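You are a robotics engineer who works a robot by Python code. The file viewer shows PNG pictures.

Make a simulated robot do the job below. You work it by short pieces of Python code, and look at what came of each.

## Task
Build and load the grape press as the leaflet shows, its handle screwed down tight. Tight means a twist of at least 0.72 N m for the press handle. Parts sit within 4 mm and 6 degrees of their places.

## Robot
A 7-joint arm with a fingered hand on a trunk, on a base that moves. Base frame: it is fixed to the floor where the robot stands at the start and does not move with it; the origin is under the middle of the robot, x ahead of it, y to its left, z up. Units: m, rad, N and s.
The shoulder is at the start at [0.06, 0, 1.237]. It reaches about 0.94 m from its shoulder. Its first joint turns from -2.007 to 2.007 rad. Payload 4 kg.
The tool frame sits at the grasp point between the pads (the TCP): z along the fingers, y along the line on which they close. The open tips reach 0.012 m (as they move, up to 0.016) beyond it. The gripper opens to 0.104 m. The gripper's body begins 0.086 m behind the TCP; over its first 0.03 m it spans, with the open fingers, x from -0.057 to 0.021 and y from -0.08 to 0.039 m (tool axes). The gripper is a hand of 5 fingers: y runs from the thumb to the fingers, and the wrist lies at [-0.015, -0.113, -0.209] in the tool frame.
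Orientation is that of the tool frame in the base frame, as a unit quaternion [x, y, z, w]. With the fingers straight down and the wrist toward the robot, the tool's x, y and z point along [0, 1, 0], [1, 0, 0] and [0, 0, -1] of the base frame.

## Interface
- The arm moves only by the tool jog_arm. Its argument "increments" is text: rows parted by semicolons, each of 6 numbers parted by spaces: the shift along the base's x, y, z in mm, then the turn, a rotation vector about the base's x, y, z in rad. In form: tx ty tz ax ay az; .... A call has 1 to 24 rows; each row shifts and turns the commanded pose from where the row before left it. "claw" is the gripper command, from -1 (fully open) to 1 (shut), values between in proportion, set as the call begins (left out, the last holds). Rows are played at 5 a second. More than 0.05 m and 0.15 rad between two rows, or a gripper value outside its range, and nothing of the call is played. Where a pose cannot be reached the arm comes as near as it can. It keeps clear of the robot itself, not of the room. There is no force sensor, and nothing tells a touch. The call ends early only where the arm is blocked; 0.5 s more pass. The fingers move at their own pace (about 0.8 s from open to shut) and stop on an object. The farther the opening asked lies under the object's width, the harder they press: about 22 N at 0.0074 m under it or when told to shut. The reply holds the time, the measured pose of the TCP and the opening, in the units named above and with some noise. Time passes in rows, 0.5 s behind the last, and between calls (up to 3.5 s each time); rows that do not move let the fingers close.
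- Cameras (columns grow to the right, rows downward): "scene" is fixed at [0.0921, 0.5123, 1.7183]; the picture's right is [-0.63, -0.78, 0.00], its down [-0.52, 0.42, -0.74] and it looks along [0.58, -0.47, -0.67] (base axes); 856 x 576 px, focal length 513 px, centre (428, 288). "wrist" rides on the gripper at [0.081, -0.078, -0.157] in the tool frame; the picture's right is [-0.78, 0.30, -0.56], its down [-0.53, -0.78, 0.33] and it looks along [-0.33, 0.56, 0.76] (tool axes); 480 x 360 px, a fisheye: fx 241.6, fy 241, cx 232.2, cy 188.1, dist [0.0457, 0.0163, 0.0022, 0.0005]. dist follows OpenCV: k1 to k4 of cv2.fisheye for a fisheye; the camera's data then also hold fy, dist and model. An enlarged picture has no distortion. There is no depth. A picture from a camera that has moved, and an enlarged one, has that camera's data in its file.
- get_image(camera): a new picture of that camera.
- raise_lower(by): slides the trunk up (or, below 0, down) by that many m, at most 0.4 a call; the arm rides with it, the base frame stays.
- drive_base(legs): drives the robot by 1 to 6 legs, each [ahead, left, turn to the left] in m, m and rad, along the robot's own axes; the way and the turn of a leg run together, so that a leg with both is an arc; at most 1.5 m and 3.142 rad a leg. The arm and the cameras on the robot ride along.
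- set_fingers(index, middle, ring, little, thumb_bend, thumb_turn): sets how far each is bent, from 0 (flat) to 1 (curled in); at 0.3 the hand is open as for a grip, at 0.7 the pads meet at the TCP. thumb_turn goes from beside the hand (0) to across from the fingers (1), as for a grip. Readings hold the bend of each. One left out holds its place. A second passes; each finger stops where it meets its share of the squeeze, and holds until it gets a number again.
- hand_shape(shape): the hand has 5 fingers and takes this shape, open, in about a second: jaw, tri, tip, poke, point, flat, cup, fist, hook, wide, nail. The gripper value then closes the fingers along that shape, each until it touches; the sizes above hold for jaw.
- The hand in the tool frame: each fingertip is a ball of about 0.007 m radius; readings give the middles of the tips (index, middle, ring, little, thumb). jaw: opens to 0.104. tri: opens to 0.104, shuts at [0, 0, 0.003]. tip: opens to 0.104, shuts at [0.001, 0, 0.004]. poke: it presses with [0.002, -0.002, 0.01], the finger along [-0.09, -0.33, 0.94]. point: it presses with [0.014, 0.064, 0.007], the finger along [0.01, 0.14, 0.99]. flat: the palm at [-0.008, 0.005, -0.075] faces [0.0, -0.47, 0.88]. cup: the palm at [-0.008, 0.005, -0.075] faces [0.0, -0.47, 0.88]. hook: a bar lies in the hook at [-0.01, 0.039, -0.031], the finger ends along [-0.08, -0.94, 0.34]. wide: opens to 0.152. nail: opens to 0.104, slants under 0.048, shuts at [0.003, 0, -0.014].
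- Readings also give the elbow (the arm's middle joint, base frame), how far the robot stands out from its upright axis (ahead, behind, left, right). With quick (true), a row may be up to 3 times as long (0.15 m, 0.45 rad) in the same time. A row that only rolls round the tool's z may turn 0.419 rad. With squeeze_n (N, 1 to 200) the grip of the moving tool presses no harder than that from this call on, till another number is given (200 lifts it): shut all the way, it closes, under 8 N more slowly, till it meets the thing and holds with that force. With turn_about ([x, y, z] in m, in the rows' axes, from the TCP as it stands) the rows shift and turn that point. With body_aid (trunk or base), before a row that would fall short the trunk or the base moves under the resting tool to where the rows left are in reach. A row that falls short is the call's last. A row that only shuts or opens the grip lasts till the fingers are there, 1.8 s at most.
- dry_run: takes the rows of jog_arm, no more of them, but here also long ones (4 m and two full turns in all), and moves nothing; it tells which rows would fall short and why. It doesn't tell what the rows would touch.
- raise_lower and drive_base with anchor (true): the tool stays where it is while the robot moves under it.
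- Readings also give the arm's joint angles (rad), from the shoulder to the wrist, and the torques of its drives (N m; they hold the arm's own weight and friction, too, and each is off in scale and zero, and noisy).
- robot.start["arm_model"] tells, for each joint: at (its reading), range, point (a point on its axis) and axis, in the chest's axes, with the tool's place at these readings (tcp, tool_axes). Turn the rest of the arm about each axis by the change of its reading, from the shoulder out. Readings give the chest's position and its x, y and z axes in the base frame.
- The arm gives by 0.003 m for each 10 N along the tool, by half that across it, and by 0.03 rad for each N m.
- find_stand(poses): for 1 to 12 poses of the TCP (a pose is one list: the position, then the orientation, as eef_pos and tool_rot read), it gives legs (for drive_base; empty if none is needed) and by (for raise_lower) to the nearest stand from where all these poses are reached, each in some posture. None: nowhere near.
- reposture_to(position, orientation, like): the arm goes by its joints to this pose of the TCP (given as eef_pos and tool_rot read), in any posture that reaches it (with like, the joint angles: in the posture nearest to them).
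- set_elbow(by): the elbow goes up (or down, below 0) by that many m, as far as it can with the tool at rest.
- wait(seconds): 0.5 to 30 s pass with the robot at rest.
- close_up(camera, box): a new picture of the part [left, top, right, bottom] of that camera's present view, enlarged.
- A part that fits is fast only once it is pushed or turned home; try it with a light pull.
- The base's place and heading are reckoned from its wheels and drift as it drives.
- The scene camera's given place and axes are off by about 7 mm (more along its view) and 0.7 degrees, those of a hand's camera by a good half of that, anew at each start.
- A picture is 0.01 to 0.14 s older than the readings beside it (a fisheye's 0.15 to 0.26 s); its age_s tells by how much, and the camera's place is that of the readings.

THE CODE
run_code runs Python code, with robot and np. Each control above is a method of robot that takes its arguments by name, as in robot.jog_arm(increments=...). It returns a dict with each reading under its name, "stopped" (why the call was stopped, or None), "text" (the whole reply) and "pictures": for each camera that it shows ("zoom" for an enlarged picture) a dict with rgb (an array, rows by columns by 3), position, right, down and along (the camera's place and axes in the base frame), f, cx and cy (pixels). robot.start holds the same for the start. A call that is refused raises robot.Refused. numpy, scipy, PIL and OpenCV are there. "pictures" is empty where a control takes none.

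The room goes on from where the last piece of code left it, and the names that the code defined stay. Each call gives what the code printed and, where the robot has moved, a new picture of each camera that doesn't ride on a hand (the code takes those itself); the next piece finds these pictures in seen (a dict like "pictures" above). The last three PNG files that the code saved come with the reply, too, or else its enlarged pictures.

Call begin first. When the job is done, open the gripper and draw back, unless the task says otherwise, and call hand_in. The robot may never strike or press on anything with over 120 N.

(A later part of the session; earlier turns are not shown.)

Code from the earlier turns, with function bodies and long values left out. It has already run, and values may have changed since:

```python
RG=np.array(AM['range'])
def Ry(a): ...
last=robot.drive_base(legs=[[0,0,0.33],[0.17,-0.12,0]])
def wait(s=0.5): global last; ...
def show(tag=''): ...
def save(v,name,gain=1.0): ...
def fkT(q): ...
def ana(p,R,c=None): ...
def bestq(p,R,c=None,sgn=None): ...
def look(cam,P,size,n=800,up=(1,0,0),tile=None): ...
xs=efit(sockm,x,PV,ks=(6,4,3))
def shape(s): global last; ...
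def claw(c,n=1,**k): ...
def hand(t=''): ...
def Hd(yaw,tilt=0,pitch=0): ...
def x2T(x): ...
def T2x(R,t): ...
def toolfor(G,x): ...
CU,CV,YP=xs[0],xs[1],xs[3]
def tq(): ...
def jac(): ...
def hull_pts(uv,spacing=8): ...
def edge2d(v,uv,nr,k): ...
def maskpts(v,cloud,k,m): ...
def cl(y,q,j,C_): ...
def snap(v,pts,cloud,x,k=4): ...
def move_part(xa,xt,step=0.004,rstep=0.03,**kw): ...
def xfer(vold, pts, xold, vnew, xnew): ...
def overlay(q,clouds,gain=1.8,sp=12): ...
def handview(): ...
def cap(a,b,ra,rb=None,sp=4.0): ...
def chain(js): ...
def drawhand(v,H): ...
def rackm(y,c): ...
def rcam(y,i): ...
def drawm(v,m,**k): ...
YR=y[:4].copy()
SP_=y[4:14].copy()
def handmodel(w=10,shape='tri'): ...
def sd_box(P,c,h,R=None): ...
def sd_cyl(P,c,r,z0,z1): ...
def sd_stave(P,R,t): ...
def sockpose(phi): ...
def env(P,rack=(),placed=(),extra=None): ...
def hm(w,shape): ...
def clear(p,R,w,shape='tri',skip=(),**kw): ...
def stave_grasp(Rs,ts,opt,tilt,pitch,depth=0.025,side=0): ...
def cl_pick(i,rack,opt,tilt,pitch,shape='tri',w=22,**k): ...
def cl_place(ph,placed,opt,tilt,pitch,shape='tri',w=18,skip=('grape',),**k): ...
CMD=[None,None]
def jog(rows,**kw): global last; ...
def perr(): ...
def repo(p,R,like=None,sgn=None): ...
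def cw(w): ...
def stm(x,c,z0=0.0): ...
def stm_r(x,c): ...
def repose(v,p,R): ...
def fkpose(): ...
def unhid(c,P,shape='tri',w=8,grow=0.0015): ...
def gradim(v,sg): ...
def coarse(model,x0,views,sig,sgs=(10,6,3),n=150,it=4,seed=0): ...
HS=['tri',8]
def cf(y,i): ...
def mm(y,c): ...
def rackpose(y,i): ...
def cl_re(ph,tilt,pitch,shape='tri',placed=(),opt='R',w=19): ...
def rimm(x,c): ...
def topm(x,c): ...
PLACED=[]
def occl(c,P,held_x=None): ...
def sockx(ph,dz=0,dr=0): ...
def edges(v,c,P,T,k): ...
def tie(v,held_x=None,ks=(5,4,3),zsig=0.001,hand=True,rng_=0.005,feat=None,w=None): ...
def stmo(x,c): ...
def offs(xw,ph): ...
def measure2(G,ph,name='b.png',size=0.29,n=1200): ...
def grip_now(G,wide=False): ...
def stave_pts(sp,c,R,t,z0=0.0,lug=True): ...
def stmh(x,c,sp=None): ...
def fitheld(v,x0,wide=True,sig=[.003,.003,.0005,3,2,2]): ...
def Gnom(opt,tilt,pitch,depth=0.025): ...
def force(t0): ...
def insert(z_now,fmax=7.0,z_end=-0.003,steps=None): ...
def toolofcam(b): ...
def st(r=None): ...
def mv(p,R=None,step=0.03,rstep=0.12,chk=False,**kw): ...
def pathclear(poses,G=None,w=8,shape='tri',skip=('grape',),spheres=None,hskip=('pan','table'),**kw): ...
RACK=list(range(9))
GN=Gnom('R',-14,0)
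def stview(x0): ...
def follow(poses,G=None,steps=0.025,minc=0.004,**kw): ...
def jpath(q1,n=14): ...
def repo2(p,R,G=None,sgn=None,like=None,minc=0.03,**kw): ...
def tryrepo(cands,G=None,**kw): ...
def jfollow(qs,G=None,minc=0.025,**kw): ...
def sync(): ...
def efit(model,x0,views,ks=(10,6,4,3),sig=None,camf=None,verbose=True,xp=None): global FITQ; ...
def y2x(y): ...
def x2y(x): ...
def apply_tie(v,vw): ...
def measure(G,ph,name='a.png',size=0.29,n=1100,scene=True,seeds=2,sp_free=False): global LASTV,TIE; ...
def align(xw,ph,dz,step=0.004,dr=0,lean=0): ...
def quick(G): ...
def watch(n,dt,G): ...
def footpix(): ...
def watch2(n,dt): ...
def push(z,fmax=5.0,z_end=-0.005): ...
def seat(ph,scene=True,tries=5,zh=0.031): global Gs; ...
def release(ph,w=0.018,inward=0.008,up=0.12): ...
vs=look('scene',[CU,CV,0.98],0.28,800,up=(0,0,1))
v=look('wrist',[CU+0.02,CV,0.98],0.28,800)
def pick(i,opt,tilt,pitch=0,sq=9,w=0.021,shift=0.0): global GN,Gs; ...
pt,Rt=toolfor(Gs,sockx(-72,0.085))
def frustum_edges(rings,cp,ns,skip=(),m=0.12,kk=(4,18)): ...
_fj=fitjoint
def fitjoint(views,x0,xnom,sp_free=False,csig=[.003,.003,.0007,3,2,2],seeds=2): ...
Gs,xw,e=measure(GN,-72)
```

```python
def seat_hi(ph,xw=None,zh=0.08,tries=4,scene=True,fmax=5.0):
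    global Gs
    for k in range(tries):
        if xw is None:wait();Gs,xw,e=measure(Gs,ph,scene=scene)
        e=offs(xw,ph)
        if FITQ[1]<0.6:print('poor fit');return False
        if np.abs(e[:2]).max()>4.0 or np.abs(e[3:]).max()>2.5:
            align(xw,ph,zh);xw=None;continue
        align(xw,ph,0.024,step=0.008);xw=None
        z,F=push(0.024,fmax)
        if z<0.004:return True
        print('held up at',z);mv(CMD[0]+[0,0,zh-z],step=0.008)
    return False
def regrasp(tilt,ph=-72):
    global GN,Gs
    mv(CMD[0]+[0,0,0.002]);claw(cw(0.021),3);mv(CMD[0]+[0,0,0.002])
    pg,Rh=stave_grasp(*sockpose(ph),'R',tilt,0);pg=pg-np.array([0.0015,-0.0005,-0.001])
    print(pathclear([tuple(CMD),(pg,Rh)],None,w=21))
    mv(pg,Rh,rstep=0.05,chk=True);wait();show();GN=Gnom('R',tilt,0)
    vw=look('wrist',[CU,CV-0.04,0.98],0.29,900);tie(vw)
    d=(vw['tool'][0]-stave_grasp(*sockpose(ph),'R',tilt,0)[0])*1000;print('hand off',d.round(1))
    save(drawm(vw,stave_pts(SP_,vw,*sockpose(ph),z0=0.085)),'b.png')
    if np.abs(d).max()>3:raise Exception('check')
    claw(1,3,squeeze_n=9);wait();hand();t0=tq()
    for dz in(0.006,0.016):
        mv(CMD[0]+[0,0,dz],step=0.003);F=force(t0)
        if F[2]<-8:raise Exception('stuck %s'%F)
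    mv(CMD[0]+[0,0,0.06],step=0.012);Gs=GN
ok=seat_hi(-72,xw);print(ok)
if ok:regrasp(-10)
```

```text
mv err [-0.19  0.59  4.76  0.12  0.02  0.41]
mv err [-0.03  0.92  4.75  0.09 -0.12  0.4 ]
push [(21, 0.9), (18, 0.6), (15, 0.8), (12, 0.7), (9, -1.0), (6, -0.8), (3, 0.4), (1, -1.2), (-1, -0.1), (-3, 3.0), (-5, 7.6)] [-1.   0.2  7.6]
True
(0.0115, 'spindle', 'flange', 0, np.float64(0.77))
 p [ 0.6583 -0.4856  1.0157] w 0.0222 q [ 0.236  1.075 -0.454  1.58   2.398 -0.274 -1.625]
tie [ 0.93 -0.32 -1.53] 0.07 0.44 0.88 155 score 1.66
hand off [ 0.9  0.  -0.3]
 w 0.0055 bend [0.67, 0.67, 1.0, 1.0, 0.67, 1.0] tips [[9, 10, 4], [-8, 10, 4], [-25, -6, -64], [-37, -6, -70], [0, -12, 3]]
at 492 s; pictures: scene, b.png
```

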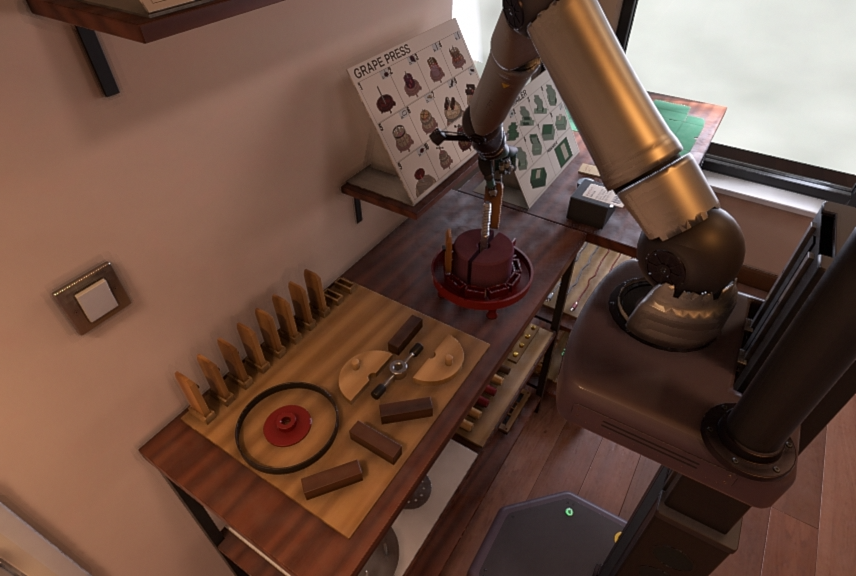

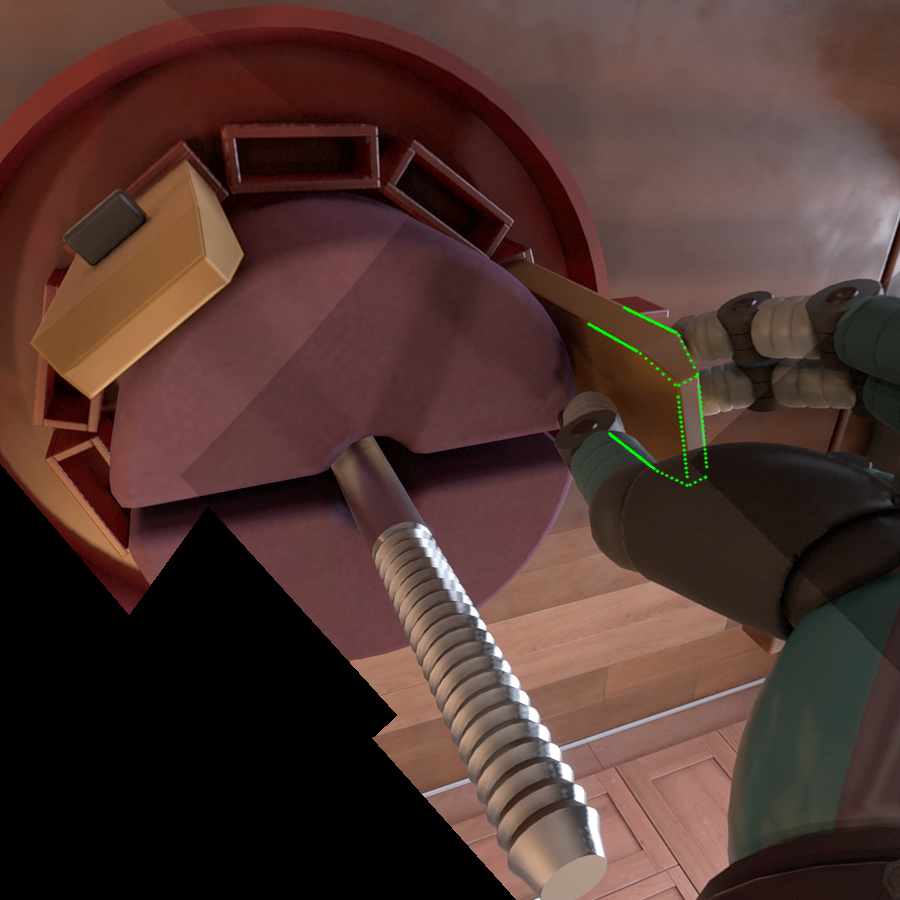

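```python
import inspect
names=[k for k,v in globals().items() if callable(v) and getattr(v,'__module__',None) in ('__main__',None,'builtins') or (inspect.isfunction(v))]
print(names)
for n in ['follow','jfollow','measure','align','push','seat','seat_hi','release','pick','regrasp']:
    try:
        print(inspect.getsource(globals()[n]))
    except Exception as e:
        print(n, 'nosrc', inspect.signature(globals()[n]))
print(st(), CMD)
```

```text
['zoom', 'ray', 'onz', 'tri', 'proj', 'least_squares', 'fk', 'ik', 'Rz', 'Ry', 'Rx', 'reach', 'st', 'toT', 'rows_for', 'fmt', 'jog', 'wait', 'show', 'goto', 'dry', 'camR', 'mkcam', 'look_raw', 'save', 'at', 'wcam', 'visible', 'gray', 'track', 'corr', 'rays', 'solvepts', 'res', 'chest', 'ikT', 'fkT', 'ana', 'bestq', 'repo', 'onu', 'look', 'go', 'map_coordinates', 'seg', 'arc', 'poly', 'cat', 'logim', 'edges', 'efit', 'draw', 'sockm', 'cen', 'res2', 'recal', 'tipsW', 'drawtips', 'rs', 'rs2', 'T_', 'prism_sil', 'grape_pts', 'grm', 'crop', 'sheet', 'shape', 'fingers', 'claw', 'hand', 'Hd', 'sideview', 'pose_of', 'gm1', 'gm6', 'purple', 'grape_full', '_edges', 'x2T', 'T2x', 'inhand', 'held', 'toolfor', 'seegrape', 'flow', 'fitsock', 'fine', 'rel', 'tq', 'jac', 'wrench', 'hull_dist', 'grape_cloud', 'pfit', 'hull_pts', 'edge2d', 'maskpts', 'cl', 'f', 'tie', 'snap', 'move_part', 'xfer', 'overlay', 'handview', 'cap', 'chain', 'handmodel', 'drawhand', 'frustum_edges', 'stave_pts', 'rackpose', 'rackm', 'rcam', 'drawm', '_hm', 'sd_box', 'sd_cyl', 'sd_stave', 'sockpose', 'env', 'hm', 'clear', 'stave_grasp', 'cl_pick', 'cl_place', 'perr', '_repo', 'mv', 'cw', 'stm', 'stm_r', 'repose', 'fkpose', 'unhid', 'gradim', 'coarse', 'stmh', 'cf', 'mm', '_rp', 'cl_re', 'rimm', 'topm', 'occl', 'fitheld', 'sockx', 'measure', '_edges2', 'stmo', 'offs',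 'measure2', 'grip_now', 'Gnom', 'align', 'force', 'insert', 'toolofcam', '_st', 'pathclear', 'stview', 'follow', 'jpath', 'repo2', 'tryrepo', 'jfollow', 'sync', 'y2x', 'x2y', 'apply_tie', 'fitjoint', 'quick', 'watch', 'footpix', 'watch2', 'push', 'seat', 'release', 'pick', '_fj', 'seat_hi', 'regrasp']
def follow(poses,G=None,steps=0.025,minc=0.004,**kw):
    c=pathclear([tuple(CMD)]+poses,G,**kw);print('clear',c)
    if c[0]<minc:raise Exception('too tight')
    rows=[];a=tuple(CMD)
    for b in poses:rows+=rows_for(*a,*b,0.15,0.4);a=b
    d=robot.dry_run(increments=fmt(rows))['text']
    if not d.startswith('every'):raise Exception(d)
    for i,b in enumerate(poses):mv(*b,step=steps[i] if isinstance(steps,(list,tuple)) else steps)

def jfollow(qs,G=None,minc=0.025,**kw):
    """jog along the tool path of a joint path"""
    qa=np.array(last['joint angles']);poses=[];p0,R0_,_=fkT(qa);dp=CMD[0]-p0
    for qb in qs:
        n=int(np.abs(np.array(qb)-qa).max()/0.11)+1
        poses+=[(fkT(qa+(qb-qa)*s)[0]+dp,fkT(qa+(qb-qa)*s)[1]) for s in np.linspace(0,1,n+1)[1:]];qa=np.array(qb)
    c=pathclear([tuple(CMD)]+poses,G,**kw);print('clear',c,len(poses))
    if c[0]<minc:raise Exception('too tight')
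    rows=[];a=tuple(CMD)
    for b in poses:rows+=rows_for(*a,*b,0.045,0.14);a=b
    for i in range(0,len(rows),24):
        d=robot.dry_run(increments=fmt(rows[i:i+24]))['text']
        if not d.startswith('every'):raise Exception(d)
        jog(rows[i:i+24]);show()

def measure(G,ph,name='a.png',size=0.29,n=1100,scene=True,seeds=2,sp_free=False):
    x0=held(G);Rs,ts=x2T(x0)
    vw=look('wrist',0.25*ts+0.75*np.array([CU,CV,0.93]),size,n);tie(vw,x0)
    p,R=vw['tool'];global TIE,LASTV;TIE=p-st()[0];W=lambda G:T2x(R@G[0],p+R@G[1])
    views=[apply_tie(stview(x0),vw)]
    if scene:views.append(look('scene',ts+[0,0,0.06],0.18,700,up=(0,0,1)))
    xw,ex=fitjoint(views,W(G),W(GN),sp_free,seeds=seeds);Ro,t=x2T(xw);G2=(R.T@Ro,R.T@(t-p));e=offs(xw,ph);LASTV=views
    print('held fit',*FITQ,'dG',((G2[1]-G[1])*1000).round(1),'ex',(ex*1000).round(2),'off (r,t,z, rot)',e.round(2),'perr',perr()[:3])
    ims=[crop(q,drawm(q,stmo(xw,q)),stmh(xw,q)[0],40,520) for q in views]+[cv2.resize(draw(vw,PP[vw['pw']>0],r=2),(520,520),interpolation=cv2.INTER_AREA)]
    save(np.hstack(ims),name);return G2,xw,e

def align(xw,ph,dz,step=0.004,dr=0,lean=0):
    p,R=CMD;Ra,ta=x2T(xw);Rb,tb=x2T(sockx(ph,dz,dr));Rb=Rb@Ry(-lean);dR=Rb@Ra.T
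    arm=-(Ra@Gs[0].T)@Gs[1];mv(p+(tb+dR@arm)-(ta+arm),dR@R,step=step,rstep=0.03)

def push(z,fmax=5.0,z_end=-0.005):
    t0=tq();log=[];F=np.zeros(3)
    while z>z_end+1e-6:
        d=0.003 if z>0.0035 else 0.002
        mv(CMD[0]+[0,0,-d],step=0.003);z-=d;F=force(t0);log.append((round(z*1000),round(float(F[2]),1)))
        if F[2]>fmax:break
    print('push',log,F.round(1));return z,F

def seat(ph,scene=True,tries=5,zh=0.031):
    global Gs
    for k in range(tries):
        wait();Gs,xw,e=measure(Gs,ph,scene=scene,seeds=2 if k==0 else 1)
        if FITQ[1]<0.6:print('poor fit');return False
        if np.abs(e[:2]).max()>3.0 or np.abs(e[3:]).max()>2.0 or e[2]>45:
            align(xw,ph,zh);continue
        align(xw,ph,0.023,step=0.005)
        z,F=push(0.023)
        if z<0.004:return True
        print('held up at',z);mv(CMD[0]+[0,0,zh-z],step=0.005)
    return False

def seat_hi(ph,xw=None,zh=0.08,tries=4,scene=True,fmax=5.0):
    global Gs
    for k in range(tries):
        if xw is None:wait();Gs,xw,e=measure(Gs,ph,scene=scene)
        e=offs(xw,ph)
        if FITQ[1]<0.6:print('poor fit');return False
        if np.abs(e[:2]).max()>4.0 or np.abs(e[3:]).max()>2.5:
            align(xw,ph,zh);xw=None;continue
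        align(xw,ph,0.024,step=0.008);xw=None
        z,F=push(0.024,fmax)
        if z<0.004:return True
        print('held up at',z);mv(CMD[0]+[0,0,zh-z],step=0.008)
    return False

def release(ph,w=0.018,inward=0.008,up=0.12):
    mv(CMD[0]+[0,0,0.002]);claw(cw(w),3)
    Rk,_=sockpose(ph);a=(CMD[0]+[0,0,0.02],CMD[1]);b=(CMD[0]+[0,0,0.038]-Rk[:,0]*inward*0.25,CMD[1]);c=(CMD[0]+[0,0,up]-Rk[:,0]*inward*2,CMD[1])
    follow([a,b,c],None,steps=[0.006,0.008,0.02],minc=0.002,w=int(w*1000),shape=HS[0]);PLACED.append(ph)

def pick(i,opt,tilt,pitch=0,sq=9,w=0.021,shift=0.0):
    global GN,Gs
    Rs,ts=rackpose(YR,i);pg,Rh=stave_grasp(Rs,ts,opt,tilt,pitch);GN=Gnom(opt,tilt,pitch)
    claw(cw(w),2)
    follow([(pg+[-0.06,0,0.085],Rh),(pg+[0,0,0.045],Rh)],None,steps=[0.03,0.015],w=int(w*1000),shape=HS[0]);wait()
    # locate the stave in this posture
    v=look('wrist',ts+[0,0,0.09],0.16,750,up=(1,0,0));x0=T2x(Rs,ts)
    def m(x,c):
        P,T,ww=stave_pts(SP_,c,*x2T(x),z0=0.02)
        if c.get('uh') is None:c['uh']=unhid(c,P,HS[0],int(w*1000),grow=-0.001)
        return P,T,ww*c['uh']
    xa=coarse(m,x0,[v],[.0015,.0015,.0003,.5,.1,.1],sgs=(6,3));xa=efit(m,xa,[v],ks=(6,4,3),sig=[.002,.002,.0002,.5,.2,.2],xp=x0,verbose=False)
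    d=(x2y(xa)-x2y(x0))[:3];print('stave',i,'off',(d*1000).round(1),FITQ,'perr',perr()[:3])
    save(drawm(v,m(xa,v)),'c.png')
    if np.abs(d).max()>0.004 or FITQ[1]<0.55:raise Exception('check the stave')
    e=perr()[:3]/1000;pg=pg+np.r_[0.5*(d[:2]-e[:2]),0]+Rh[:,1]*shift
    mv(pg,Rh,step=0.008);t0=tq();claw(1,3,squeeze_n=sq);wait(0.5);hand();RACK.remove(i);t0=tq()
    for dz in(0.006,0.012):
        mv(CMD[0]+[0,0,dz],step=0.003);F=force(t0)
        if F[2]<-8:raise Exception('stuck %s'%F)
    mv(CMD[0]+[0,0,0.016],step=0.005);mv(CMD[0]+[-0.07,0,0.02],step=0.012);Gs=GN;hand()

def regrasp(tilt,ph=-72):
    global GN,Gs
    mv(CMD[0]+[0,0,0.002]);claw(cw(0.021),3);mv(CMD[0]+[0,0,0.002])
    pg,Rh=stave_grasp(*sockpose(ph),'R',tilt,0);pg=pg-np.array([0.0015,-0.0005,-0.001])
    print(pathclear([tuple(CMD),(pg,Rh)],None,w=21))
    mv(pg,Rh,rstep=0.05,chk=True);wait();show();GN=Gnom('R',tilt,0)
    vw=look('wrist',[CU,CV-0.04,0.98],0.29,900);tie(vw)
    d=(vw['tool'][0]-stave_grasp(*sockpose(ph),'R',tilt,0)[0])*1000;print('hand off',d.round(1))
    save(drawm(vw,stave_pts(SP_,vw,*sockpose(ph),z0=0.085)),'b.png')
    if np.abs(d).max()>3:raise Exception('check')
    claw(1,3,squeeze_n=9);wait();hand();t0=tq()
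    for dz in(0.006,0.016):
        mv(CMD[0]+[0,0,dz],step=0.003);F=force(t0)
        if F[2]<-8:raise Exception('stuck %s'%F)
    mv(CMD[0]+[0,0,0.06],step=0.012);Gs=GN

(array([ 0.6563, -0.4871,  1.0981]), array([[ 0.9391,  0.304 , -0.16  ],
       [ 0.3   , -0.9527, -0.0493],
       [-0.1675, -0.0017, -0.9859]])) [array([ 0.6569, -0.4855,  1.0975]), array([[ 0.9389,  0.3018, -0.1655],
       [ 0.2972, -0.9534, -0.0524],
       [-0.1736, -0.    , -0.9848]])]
at 492 s; pictures: none, as the robot has not moved
```

```python
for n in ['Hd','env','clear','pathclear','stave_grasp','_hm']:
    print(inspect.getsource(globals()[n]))
print(RG)
follow([(CMD[0]+[0,0,0.125],CMD[1])],Gs,minc=0.002,steps=0.02);show()
```

```text
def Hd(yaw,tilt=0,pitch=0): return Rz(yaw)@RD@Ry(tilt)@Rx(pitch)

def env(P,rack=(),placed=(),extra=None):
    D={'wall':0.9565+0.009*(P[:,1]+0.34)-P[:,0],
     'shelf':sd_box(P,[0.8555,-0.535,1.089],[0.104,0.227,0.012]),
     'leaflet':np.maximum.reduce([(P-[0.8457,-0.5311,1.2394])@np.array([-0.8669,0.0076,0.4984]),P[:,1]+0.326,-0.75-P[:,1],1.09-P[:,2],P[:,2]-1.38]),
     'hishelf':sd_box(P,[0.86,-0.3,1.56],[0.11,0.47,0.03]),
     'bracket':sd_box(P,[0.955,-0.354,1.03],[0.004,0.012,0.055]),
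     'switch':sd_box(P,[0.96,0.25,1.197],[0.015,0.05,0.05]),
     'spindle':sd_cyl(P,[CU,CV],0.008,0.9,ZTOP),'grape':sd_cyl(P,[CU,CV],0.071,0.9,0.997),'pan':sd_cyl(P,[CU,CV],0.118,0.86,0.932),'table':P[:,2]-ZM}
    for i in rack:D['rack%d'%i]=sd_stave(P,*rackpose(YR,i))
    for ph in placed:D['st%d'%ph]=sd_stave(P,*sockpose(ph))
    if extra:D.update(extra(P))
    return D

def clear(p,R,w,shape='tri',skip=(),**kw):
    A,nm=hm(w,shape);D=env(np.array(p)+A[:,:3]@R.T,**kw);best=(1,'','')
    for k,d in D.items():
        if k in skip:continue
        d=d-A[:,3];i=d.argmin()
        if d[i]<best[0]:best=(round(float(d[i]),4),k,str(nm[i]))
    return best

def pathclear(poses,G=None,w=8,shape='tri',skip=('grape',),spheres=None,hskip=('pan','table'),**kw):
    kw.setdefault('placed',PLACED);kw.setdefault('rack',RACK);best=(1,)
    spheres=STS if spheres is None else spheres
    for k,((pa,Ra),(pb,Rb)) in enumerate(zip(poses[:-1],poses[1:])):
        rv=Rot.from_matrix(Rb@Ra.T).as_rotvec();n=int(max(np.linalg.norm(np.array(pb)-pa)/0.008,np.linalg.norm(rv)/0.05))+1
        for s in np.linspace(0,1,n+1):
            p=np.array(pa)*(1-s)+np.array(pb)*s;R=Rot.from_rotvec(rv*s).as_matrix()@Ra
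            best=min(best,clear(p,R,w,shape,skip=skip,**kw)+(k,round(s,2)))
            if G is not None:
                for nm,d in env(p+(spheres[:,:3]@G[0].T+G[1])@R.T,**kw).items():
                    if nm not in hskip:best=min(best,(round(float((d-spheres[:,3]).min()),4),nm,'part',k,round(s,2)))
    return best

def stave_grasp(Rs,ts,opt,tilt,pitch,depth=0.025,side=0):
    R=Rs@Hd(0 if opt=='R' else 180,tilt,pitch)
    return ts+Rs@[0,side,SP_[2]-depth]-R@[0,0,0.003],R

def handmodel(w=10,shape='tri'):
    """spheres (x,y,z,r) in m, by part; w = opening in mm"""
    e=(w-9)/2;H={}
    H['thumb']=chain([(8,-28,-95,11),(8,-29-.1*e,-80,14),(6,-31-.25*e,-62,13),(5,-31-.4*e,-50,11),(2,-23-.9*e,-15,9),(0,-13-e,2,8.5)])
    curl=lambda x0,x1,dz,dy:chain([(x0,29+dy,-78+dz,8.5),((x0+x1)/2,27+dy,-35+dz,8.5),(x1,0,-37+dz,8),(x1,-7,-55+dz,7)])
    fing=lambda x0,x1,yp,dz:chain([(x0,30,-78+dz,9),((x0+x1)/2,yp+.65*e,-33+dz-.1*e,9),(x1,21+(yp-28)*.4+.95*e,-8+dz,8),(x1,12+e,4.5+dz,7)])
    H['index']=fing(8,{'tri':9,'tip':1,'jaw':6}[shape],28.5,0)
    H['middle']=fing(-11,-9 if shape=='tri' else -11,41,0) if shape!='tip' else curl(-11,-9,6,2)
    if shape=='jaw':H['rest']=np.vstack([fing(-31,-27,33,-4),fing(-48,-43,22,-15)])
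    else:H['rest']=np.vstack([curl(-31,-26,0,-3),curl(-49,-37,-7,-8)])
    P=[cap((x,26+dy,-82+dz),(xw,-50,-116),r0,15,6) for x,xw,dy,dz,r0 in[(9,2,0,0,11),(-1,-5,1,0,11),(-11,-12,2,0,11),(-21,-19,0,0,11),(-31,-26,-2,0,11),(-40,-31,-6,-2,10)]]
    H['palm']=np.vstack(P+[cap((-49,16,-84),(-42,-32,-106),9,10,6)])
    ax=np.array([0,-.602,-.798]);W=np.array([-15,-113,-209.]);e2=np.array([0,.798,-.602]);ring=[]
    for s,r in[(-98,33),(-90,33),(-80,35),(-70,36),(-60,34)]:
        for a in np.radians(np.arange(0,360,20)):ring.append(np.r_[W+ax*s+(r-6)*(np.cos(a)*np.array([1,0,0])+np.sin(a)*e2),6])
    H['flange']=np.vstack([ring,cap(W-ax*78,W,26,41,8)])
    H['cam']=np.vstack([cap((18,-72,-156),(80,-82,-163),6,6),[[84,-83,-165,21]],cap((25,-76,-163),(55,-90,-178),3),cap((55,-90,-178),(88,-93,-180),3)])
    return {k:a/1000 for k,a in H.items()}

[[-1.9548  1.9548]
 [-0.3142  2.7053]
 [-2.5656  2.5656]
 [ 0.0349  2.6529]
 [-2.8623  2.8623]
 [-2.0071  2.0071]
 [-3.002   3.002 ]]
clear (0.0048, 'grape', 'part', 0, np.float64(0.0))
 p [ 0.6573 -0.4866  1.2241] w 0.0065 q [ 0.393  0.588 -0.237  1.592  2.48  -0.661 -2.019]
at 494 s; pictures: scene
```

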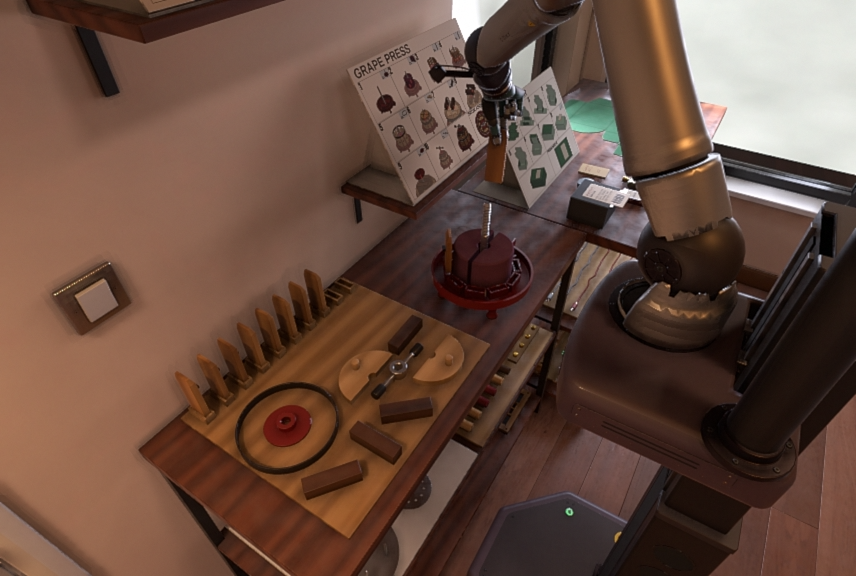

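```python
follow([(np.array([0.60,-0.42,1.27]),Hd(-60,-10,0)),(np.array([0.60,-0.38,1.29]),Hd(-35,-8,-8))],Gs,minc=0.003);show()
q=np.array(last['joint angles']);qb=q.copy();qb[5]=0.35;qb[4]=2.2;qb[6]=-2.4
pt,Rt=toolfor(Gs,sockx(72,0.215));print(pt)
for o in ana(pt,Rt):print(o)
for o in ana(*toolfor(Gs,sockx(72,0.0))):print('seat',o)
print(fkT(qb)[0])
```

```text
clear (0.0403, 'spindle', 'part', 0, np.float64(0.62))
 p [ 0.5993 -0.3813  1.2911] w 0.0064 q [ 0.517  0.072 -0.079  2.117  2.541 -0.202 -2.627]
[ 0.6586 -0.3291  1.2295]
(np.float64(0.0), np.float64(0.6630873830235542), array([ 0.7078,  0.5746, -0.    ,  1.5739,  0.7118,  1.2089, -2.3389]))
(np.float64(0.0), np.float64(0.4325913238954322), array([ 0.7078,  0.5746, -0.    ,  1.5739, -2.4297, -1.2089,  0.8027]))
(np.float64(14.999999999999998), np.float64(0.8315557875336737), array([ 1.0303,  0.6167,  0.4531,  1.5739,  0.4586,  1.1064, -2.1704]))
(np.float64(14.999999999999998), np.float64(0.17936015542834882), array([ 1.0303,  0.6167,  0.4531,  1.5739, -2.683 , -1.1064,  0.9712]))
(np.float64(-14.999999999999998), np.float64(0.5317290475504661), array([ 0.3853,  0.6167, -0.4531,  1.5739,  0.9354,  1.3449, -2.4702]))
(np.float64(-14.999999999999998), np.float64(0.6561466749621077), array([ 0.3853,  0.6167, -0.4531,  1.5739, -2.2062, -1.3449,  0.6714]))
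(np.float64(29.999999999999996), np.float64(0.6857553215326497), array([ 1.269 ,  0.7279,  0.8259,  1.5739,  0.1784,  1.0482, -1.9707]))
(np.float64(-29.999999999999996), np.float64(0.43630072845854473), array([ 0.1465,  0.7279, -0.8259,  1.5739,  1.1347,  1.5042, -2.5657]))
(np.float64(-29.999999999999996), np.float64(0.5028881264827458), array([ 0.1465,  0.7279, -0.8259,  1.5739, -2.0069, -1.5042,  0.5759]))
(np.float64(45.0), np.float64(0.5403836747837971), array([ 1.4144,  0.8808,  1.1125,  1.5739, -0.1147,  1.0423, -1.7567]))
(np.float64(-45.0), np.float64(0.32854040278760976), array([ 0.0011,  0.8808, -1.1125,  1.5739,  1.3188,  1.6786, -2.628 ]))
(np.float64(-45.0), np.float64(0.32854040278760976), array([ 0.0011,  0.8808, -1.1125,  1.5739, -1.8228, -1.6786,  0.5135]))
(np.float64(59.99999999999999), np.float64(0.4646634705573569), array([ 1.4901,  1.0552,  1.341 ,  1.5739, -0.3994,  1.0895, -1.552 ]))
(np.float64(59.99999999999999), np.float64(0.12009757075502714), array([ 1.4901,  1.0552,  1.341 ,  1.5739,  2.7422, -1.0895,  1.5896]))
(np.float64(-59.99999999999999), np.float64(0.14582020940348195), array([-0.0746,  1.0552, -1.341 ,  1.5739,  1.4981,  1.8613, -2.6585]))
(np.float64(-59.99999999999999), np.float64(0.14582020940348195), array([-0.0746,  1.0552, -1.341 ,  1.5739, -1.6435, -1.8613,  0.4831]))
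seat (np.float64(0.0), np.float64(0.3067960096246187), array([ 0.7075,  1.0166,  0.    ,  1.565 ,  0.8908,  0.9038, -2.6952]))
seat (np.float64(0.0), np.float64(0.6115595230590052), array([ 0.7075,  1.0166,  0.    ,  1.565 , -2.2508, -0.9038,  0.4464]))
seat (np.float64(14.999999999999998), np.float64(0.48988159688521726), array([ 0.9202,  1.0439,  0.296 ,  1.565 ,  0.5822,  0.7796, -2.5121]))
seat (np.float64(14.999999999999998), np.float64(0.3029778293920429), array([ 0.9202,  1.0439,  0.296 ,  1.565 , -2.5594, -0.7796,  0.6295]))
seat (np.float64(-14.999999999999998), np.float64(0.19023617070684207), array([ 0.4948,  1.0439, -0.296 ,  1.565 ,  1.142 ,  1.0607, -2.8117]))
seat (np.float64(-14.999999999999998), np.float64(0.8627016910033691), array([ 0.4948,  1.0439, -0.296 ,  1.565 , -1.9996, -1.0607,  0.3299]))
seat (np.float64(29.999999999999996), np.float64(0.7413142638066237), array([ 1.1096,  1.1216,  0.5712,  1.565 ,  0.2104,  0.7079, -2.2607]))
seat (np.float64(-29.999999999999996), np.float64(0.12624920551512453), array([ 0.3054,  1.1216, -0.5712,  1.565 ,  1.3545,  1.2356, -2.8757]))
seat (np.float64(-29.999999999999996), np.float64(0.7715321886710007), array([ 0.3054,  1.1216, -0.5712,  1.565 , -1.7871, -1.2356,  0.2659]))
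seat (np.float64(45.0), np.float64(0.6919650330433909), array([ 1.2628,  1.2396,  0.8159,  1.565 , -0.1925,  0.7063, -1.9764]))
seat (np.float64(-45.0), np.float64(0.10345946197040767), array([ 0.1522,  1.2396, -0.8159,  1.565 ,  1.5462,  1.4186, -2.8985]))
seat (np.float64(-45.0), np.float64(0.5885436324336799), array([ 0.1522,  1.2396, -0.8159,  1.565 , -1.5954, -1.4186,  0.2431]))
seat (np.float64(59.99999999999999), np.float64(0.5771491681179945), array([ 1.3776,  1.3869,  1.0314,  1.565 , -0.5667,  0.775 , -1.7224]))
seat (np.float64(59.99999999999999), np.float64(0.28745011541816945), array([ 1.3776,  1.3869,  1.0314,  1.565 ,  2.5749, -0.775 ,  1.4192]))
seat (np.float64(-59.99999999999999), np.float64(0.11600986358466825), array([ 0.0374,  1.3869, -1.0314,  1.565 ,  1.7316,  1.6025, -2.886 ]))
seat (np.float64(-59.99999999999999), np.float64(0.4046528253120385), array([ 0.0374,  1.3869, -1.0314,  1.565 , -1.41  , -1.6025,  0.2556]))
[ 0.6902 -0.3341  1.3587]
at 497 s; pictures: scene
```

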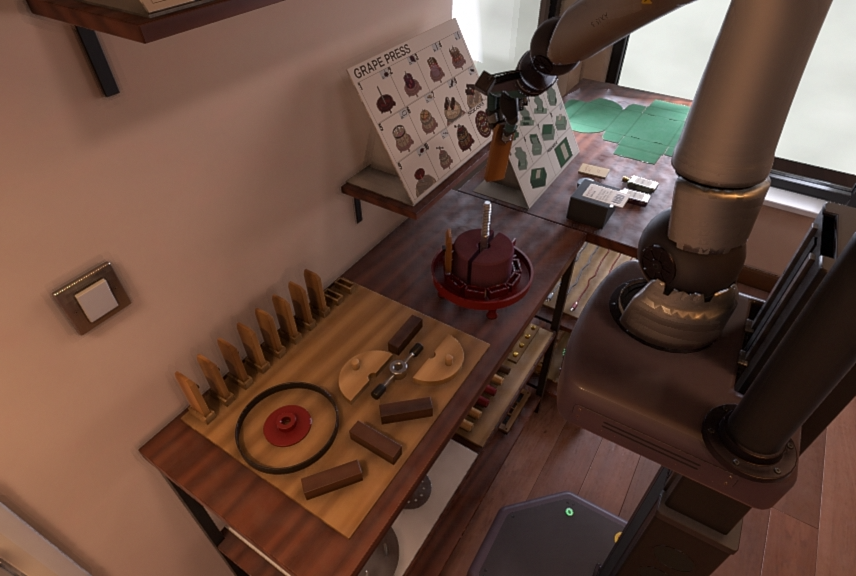

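```python
pm,Rm=toolfor(Gs,sockx(72,0.235));pm=pm+np.array([-0.02,0,0])
qc=bestq(pm,Rm,sgn=1);print(qc)
jfollow([qb,qc],Gs)
follow([toolfor(Gs,sockx(72,0.215)),toolfor(Gs,sockx(72,0.085))],Gs,minc=0.002,steps=[0.02,0.02]);wait();show();hand()
Gs,xw,e=measure(Gs,72)
```

```text
[ 0.7352  0.5074 -0.      1.6145  0.6973  1.2442 -2.3393]
clear (0.0584, 'leaflet', 'part', 12, np.float64(1.0)) 20
 p [ 0.6386 -0.3304  1.2491] w 0.0058 q [ 0.663  0.51  -0.099  1.614  0.738  1.274 -2.37 ]
clear (0.006, 'grape', 'part', 1, np.float64(1.0))
 p [ 0.6588 -0.3304  1.1007] w 0.0073 q [ 0.679  0.82  -0.042  1.613  0.836  1.023 -2.573]
 w 0.0073 bend [0.68, 0.68, 1.0, 1.0, 0.66, 1.0] tips [[9, 10, 4], [-9, 10, 4], [-25, -4, -65], [-37, -6, -70], [0, -12, 3]]
tie [-0.62  0.9  -1.98] 0.01 0.33 0.96 292 score 1.82
  wrist only (0.28, 0.89, 148) joint-wrist [ 0.1  0.  -0.4  0.3 -0.1  0. ]
held fit 0.57 0.85 326 dG [-0.4 -4.8  0. ] ex [-0.16 -0.38] off (r,t,z, rot) [-5.52  0.32 84.36  0.58  2.44 -1.59] perr [ 0.25 -1.33  1.28]
at 505 s; pictures: scene, a.png
```

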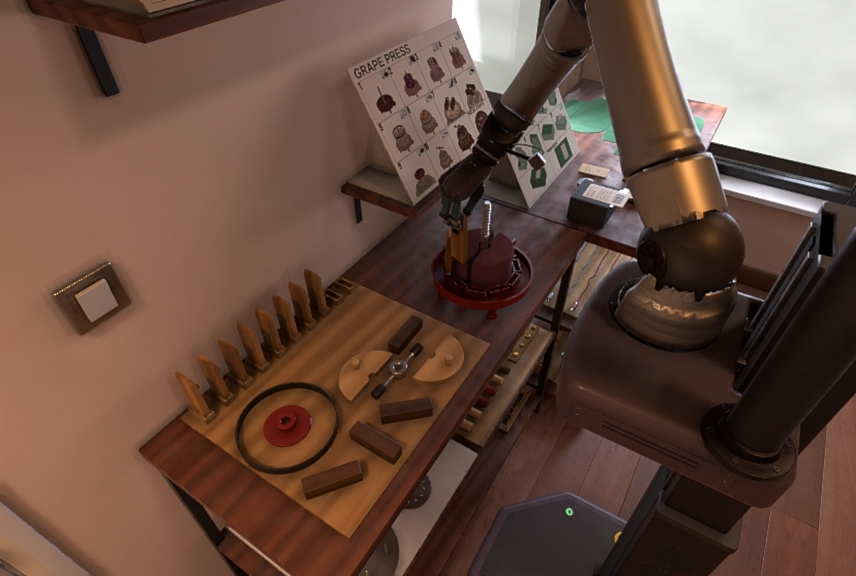

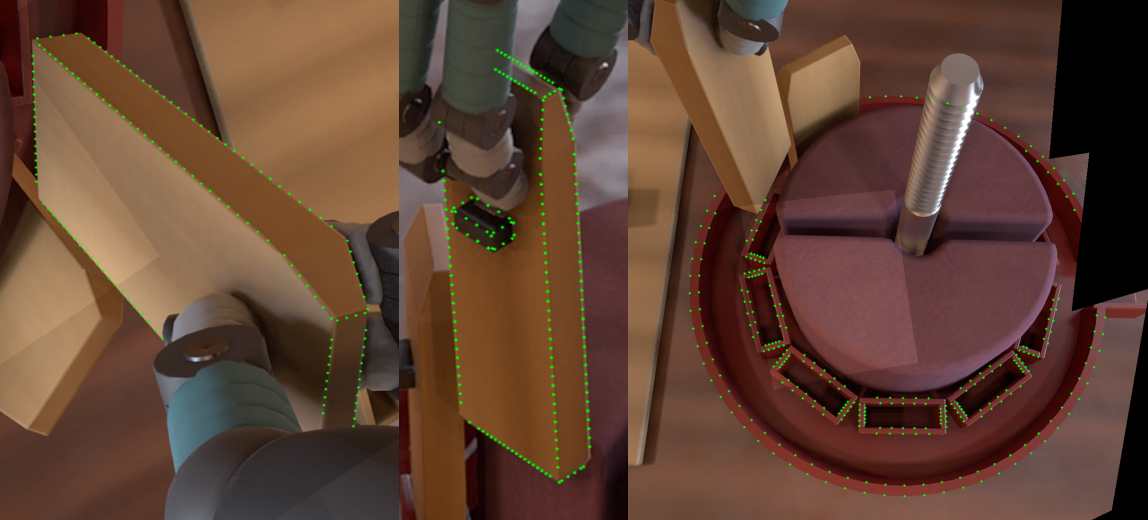

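```python
align(xw,72,0.08)
ok=seat(72);print(ok)
```

```text
tie [-1.14  1.41 -0.88] 0.08 0.27 0.98 281 score 1.81
  wrist only (0.36, 0.88, 149) joint-wrist [ 0.   0.  -0.1  0.2 -0.  -0. ]
held fit 0.62 0.83 330 dG [ 0.  -0.1  0. ] ex [-0.06 -0.38] off (r,t,z, rot) [-0.41  0.39 79.66 -0.07 -0.13 -0.2 ] perr [ 0.13 -2.33 -0.11]
tie [ 0.55  0.61 -1.69] 0.03 0.28 0.98 245 score 1.84
  wrist only (0.52, 0.79, 120) joint-wrist [ 0.3  0.3 -0.4  1.3 -0.1 -0.1]
held fit 0.6 0.78 294 dG [-0.1  0.1  0.3] ex [0.05 0.04] off (r,t,z, rot) [ 1.45  0.51 32.36 -0.35  0.03  0.96] perr [-2.04 -0.16  2.29]
push [(20, 1.2), (17, 1.5), (14, 0.9), (11, 0.9), (8, 0.4), (5, 0.2), (2, 0.7), (0, 1.5), (-2, 3.2), (-4, 7.5)] [-0.6  0.2  7.5]
True
at 516 s; pictures: scene, a.png
```

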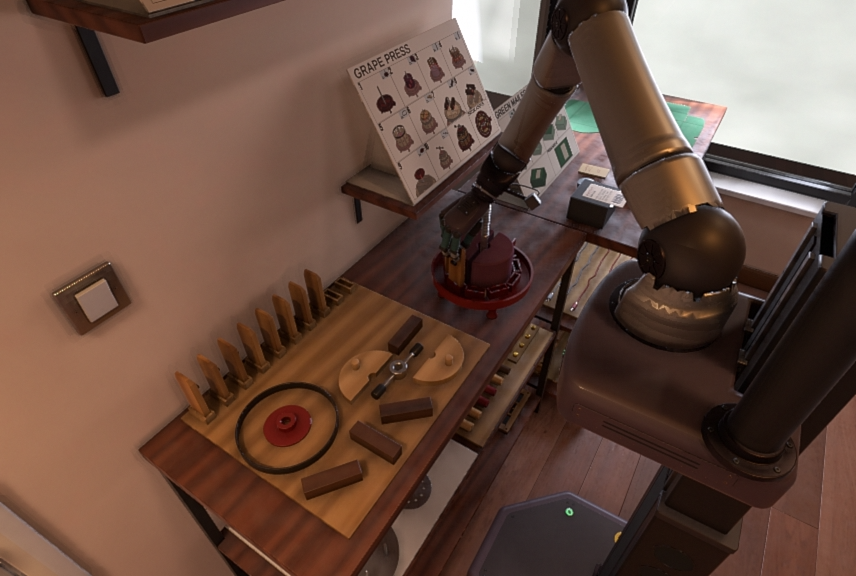

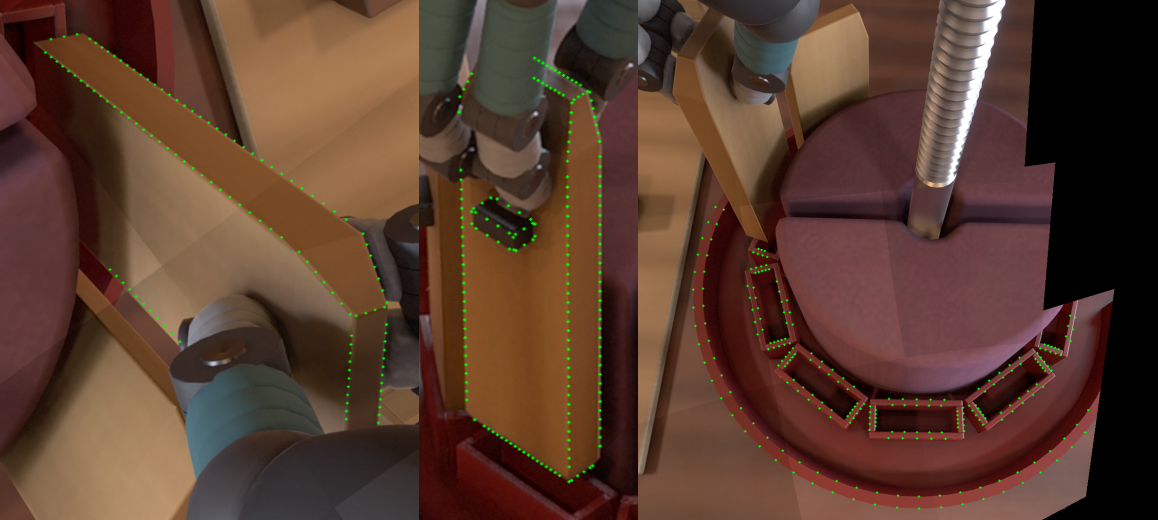

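```python
release(72);show()
for sh in ('tip','tri'):
  for tilt in (20,24,27,30):
    for pitch in (-8,-10,-12,-14):
        a=cl_pick(7,RACK,'R',tilt,pitch,sh);b=cl_place(0,PLACED,'R',tilt,pitch,sh)
        p,R=stave_grasp(*sockpose(0),'R',tilt,pitch)
        c=min(clear(p+[0,0,dz],R,11,sh,placed=PLACED,skip=('grape',)) for dz in(0.035,0.05,0.07,0.09,0.11))
        print(sh,tilt,pitch,a,b,c)
```

```text
clear (0.0056, 'spindle', 'flange', 0, np.float64(0.0))
 p [ 0.654  -0.3434  1.1339] w 0.0168 q [ 0.721  0.778 -0.042  1.576  0.806  1.131 -2.55 ]
tip 20 -8 (-0.0008, 'wall', 'cam') (0.0034, 'shelf', 'index') (0.0033, 'shelf', 'index')
tip 20 -10 (-0.002, 'wall', 'cam') (0.0047, 'shelf', 'index') (0.0046, 'leaflet', 'middle')
tip 20 -12 (-0.0034, 'wall', 'cam') (0.0056, 'leaflet', 'index') (0.006, 'shelf', 'middle')
tip 20 -14 (-0.0048, 'wall', 'cam') (0.0072, 'leaflet', 'index') (0.0068, 'leaflet', 'index')
tip 24 -8 (0.0003, 'rack6', 'thumb') (0.0035, 'shelf', 'index') (0.0033, 'shelf', 'index')
tip 24 -10 (-0.0009, 'rack6', 'thumb') (0.0048, 'shelf', 'index') (0.0047, 'shelf', 'index')
tip 24 -12 (-0.0026, 'rack6', 'thumb') (0.0052, 'leaflet', 'index') (0.0053, 'leaflet', 'middle')
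tip 24 -14 (-0.0042, 'rack6', 'thumb') (0.0068, 'leaflet', 'index') (0.0068, 'leaflet', 'middle')
tip 27 -8 (0.0002, 'rack6', 'thumb') (0.0037, 'shelf', 'index') (0.0033, 'shelf', 'index')
tip 27 -10 (-0.0012, 'rack6', 'thumb') (0.0049, 'shelf', 'index') (0.0047, 'shelf', 'index')
tip 27 -12 (-0.0029, 'rack6', 'thumb') (0.0056, 'leaflet', 'index') (0.006, 'shelf', 'middle')
tip 27 -14 (-0.0044, 'rack6', 'thumb') (0.0064, 'leaflet', 'index') (0.0061, 'leaflet', 'middle')
tip 30 -8 (0.0, 'rack6', 'thumb') (0.0038, 'shelf', 'index') (0.0033, 'shelf', 'index')
tip 30 -10 (-0.0016, 'rack6', 'thumb') (0.0051, 'shelf', 'index') (0.0047, 'shelf', 'index')
tip 30 -12 (-0.0031, 'rack6', 'thumb') (0.0063, 'shelf', 'index') (0.006, 'shelf', 'middle')
tip 30 -14 (-0.0046, 'rack6', 'thumb') (0.006, 'leaflet', 'index') (0.007, 'leaflet', 'middle')
tri 20 -8 (-0.0008, 'wall', 'cam') (-0.007, 'shelf', 'middle') (-0.009, 'shelf', 'middle')
tri 20 -10 (-0.002, 'wall', 'cam') (-0.0058, 'shelf', 'middle') (-0.0075, 'shelf', 'middle')
tri 20 -12 (-0.0034, 'wall', 'cam') (-0.005, 'shelf', 'middle') (-0.006, 'shelf', 'middle')
tri 20 -14 (-0.0048, 'wall', 'cam') (-0.0042, 'shelf', 'middle') (-0.0045, 'shelf', 'middle')
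tri 24 -8 (0.0003, 'rack6', 'thumb') (-0.0057, 'shelf', 'middle') (-0.009, 'shelf', 'middle')
tri 24 -10 (-0.0009, 'rack6', 'thumb') (-0.0052, 'shelf', 'middle') (-0.0075, 'shelf', 'middle')
tri 24 -12 (-0.0026, 'rack6', 'thumb') (-0.004, 'shelf', 'middle') (-0.006, 'shelf', 'middle')
tri 24 -14 (-0.0042, 'rack6', 'thumb') (-0.0033, 'shelf', 'middle') (-0.0044, 'shelf', 'middle')
tri 27 -8 (0.0002, 'rack6', 'thumb') (-0.0055, 'shelf', 'middle') (-0.009, 'shelf', 'middle')
tri 27 -10 (-0.0012, 'rack6', 'thumb') (-0.0042, 'shelf', 'middle') (-0.0075, 'shelf', 'middle')
tri 27 -12 (-0.0029, 'rack6', 'thumb') (-0.0035, 'shelf', 'middle') (-0.006, 'shelf', 'middle')
tri 27 -14 (-0.0044, 'rack6', 'thumb') (-0.0023, 'shelf', 'middle') (-0.0044, 'shelf', 'middle')
tri 30 -8 (0.0, 'rack6', 'thumb') (-0.0046, 'shelf', 'middle') (-0.009, 'shelf', 'middle')
tri 30 -10 (-0.0016, 'rack6', 'thumb') (-0.0036, 'shelf', 'middle') (-0.0075, 'shelf', 'middle')
tri 30 -12 (-0.0031, 'rack6', 'thumb') (-0.0025, 'shelf', 'middle') (-0.006, 'shelf', 'middle')
tri 30 -14 (-0.0046, 'rack6', 'thumb') (-0.0016, 'shelf', 'middle') (-0.0044, 'shelf', 'middle')
at 522 s; pictures: scene
```

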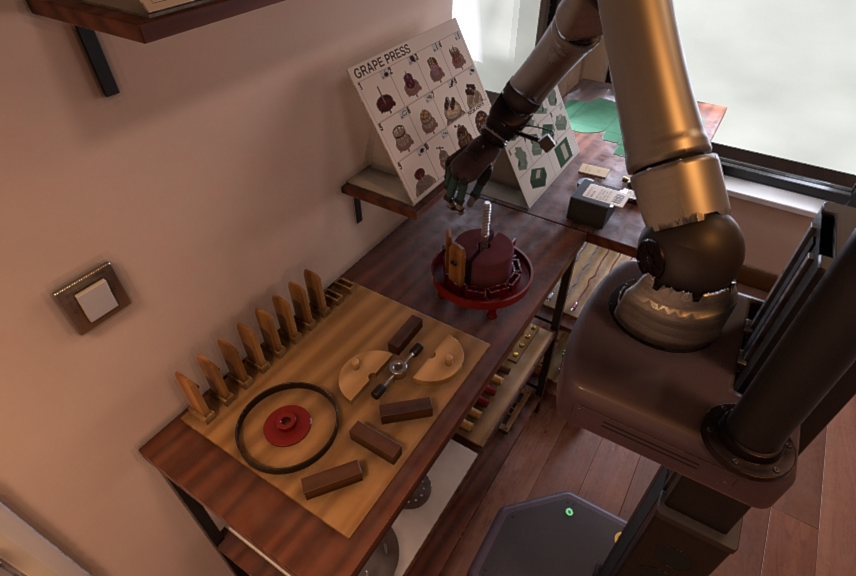

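```python
print(xs)
def leanpose(ph,dz,lean,dr=0):
    R,t=sockpose(ph);return T2x(R@Ry(-lean),t+R@[dr,0,dz])
for tilt in (24,28):
  for pitch in (0,-3,-5,-7):
    for depth in (0.025,0.021):
      a=cl_pick(7,RACK,'R',tilt,pitch,'tip',w=19,depth=depth)
      G=Gnom('R',tilt,pitch,depth)
      out=[]
      for lean in (0,2,3):
        c=min(clear(*toolfor(G,leanpose(0,dz,lean)),10 if dz>0.01 else 17,'tip',placed=PLACED,skip=('grape',))+(dz,) for dz in(0,0.01,0.02,0.035,0.05,0.07,0.09,0.11))
        out.append(c)
      print(tilt,pitch,depth,a,out)
```

```text
[ 0.633  -0.4075  0.9315 -0.4328  0.0825  0.0127  0.0408  0.0029]
24 0 0.025 (0.0064, 'rack6', 'thumb') [(-0.0033, 'shelf', 'index', 0.01), (0.002, 'shelf', 'index', 0.01), (0.0045, 'leaflet', 'index', 0.01)]
24 0 0.021 (0.0077, 'rack6', 'thumb') [(-0.0034, 'shelf', 'index', 0.01), (0.0019, 'shelf', 'index', 0.01), (0.0045, 'leaflet', 'index', 0.01)]
24 -3 0.025 (0.0048, 'rack6', 'thumb') [(-0.0004, 'shelf', 'index', 0.01), (0.0048, 'leaflet', 'index', 0.02), (0.0064, 'leaflet', 'index', 0.01)]
24 -3 0.021 (0.0059, 'rack6', 'thumb') [(-0.0007, 'shelf', 'index', 0.01), (0.0045, 'shelf', 'index', 0.01), (0.0062, 'leaflet', 'index', 0.01)]
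24 -5 0.025 (0.0033, 'rack6', 'thumb') [(0.0015, 'shelf', 'index', 0.01), (0.006, 'leaflet', 'index', 0.01), (0.0066, 'leaflet', 'middle', 0.035)]
24 -5 0.021 (0.0046, 'rack6', 'thumb') [(0.001, 'shelf', 'index', 0.01), (0.0058, 'leaflet', 'index', 0.01), (0.0072, 'leaflet', 'index', 0.01)]
24 -7 0.025 (0.002, 'rack6', 'thumb') [(0.0028, 'shelf', 'middle', 0.05), (0.006, 'leaflet', 'middle', 0.035), (0.0081, 'leaflet', 'middle', 0.035)]
24 -7 0.021 (0.0034, 'rack6', 'thumb') [(0.0026, 'shelf', 'index', 0.01), (0.0067, 'leaflet', 'index', 0.01), (0.008, 'leaflet', 'index', 0.02)]
28 0 0.025 (0.0062, 'rack6', 'thumb') [(-0.0033, 'shelf', 'index', 0.01), (0.0021, 'shelf', 'index', 0.01), (0.0047, 'shelf', 'index', 0.01)]
28 0 0.021 (0.0076, 'rack6', 'thumb') [(-0.0034, 'shelf', 'index', 0.01), (0.002, 'shelf', 'index', 0.01), (0.0046, 'shelf', 'index', 0.01)]
28 -3 0.025 (0.0045, 'rack6', 'thumb') [(-0.0003, 'shelf', 'index', 0.01), (0.0045, 'leaflet', 'index', 0.01), (0.0063, 'leaflet', 'middle', 0.035)]
28 -3 0.021 (0.0056, 'rack6', 'thumb') [(-0.0007, 'shelf', 'index', 0.01), (0.0043, 'leaflet', 'index', 0.01), (0.0064, 'leaflet', 'middle', 0.035)]
28 -5 0.025 (0.0031, 'rack6', 'thumb') [(0.0016, 'shelf', 'index', 0.035), (0.0057, 'leaflet', 'middle', 0.035), (0.007, 'leaflet', 'index', 0.01)]
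28 -5 0.021 (0.0044, 'rack6', 'thumb') [(0.0012, 'shelf', 'index', 0.01), (0.0057, 'leaflet', 'middle', 0.035), (0.0067, 'leaflet', 'index', 0.01)]
28 -7 0.025 (0.0018, 'rack6', 'thumb') [(0.0028, 'shelf', 'middle', 0.05), (0.0066, 'leaflet', 'index', 0.01), (0.0074, 'leaflet', 'middle', 0.035)]
28 -7 0.021 (0.0032, 'rack6', 'thumb') [(0.0028, 'shelf', 'middle', 0.035), (0.0063, 'leaflet', 'index', 0.01), (0.0076, 'leaflet', 'index', 0.02)]
at 522 s; pictures: none, as the robot has not moved
```

```python
follow([(np.array([0.64,-0.30,1.22]),CMD[1])],None,w=18,minc=0.003)
repo2([0.70,-0.15,1.20],Hd(-90.5,26),None,sgn=-1,w=18);show()
shape('tip');HS[0]='tip';claw(cw(0.019),3);hand()
v=look('scene',st()[0]+[0,0,0.04],0.2,700,up=(0,0,1))
save(np.hstack([v['rgb'],drawhand(v,*st(),19,'tip') if False else v['rgb']]),'a.png')
```

```text
clear (0.0354, 'spindle', 'thumb', 0, np.float64(0.0))
repo clear (0.0565, 'leaflet', 'rest', 4, np.float64(0.6)) [-0.2127  0.4463 -0.      2.0079  1.9924 -0.8188 -0.2988]
repo p [ 0.7003 -0.1493  1.201 ] w 0.0168 q [-0.206  0.445  0.01   2.007  1.997 -0.826 -0.305]
 p [ 0.7003 -0.1493  1.201 ] w 0.0168 q [-0.206  0.445  0.01   2.007  1.997 -0.826 -0.305]
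 w 0.0169 bend [0.63, 0.93, 0.96, 0.96, 0.63, 1.0] tips [[0, 17, 4], [-9, -4, -48], [-25, -7, -57], [-36, -8, -62], [1, -17, 3]]
(v, H)
at 531 s; pictures: scene, a.png
```

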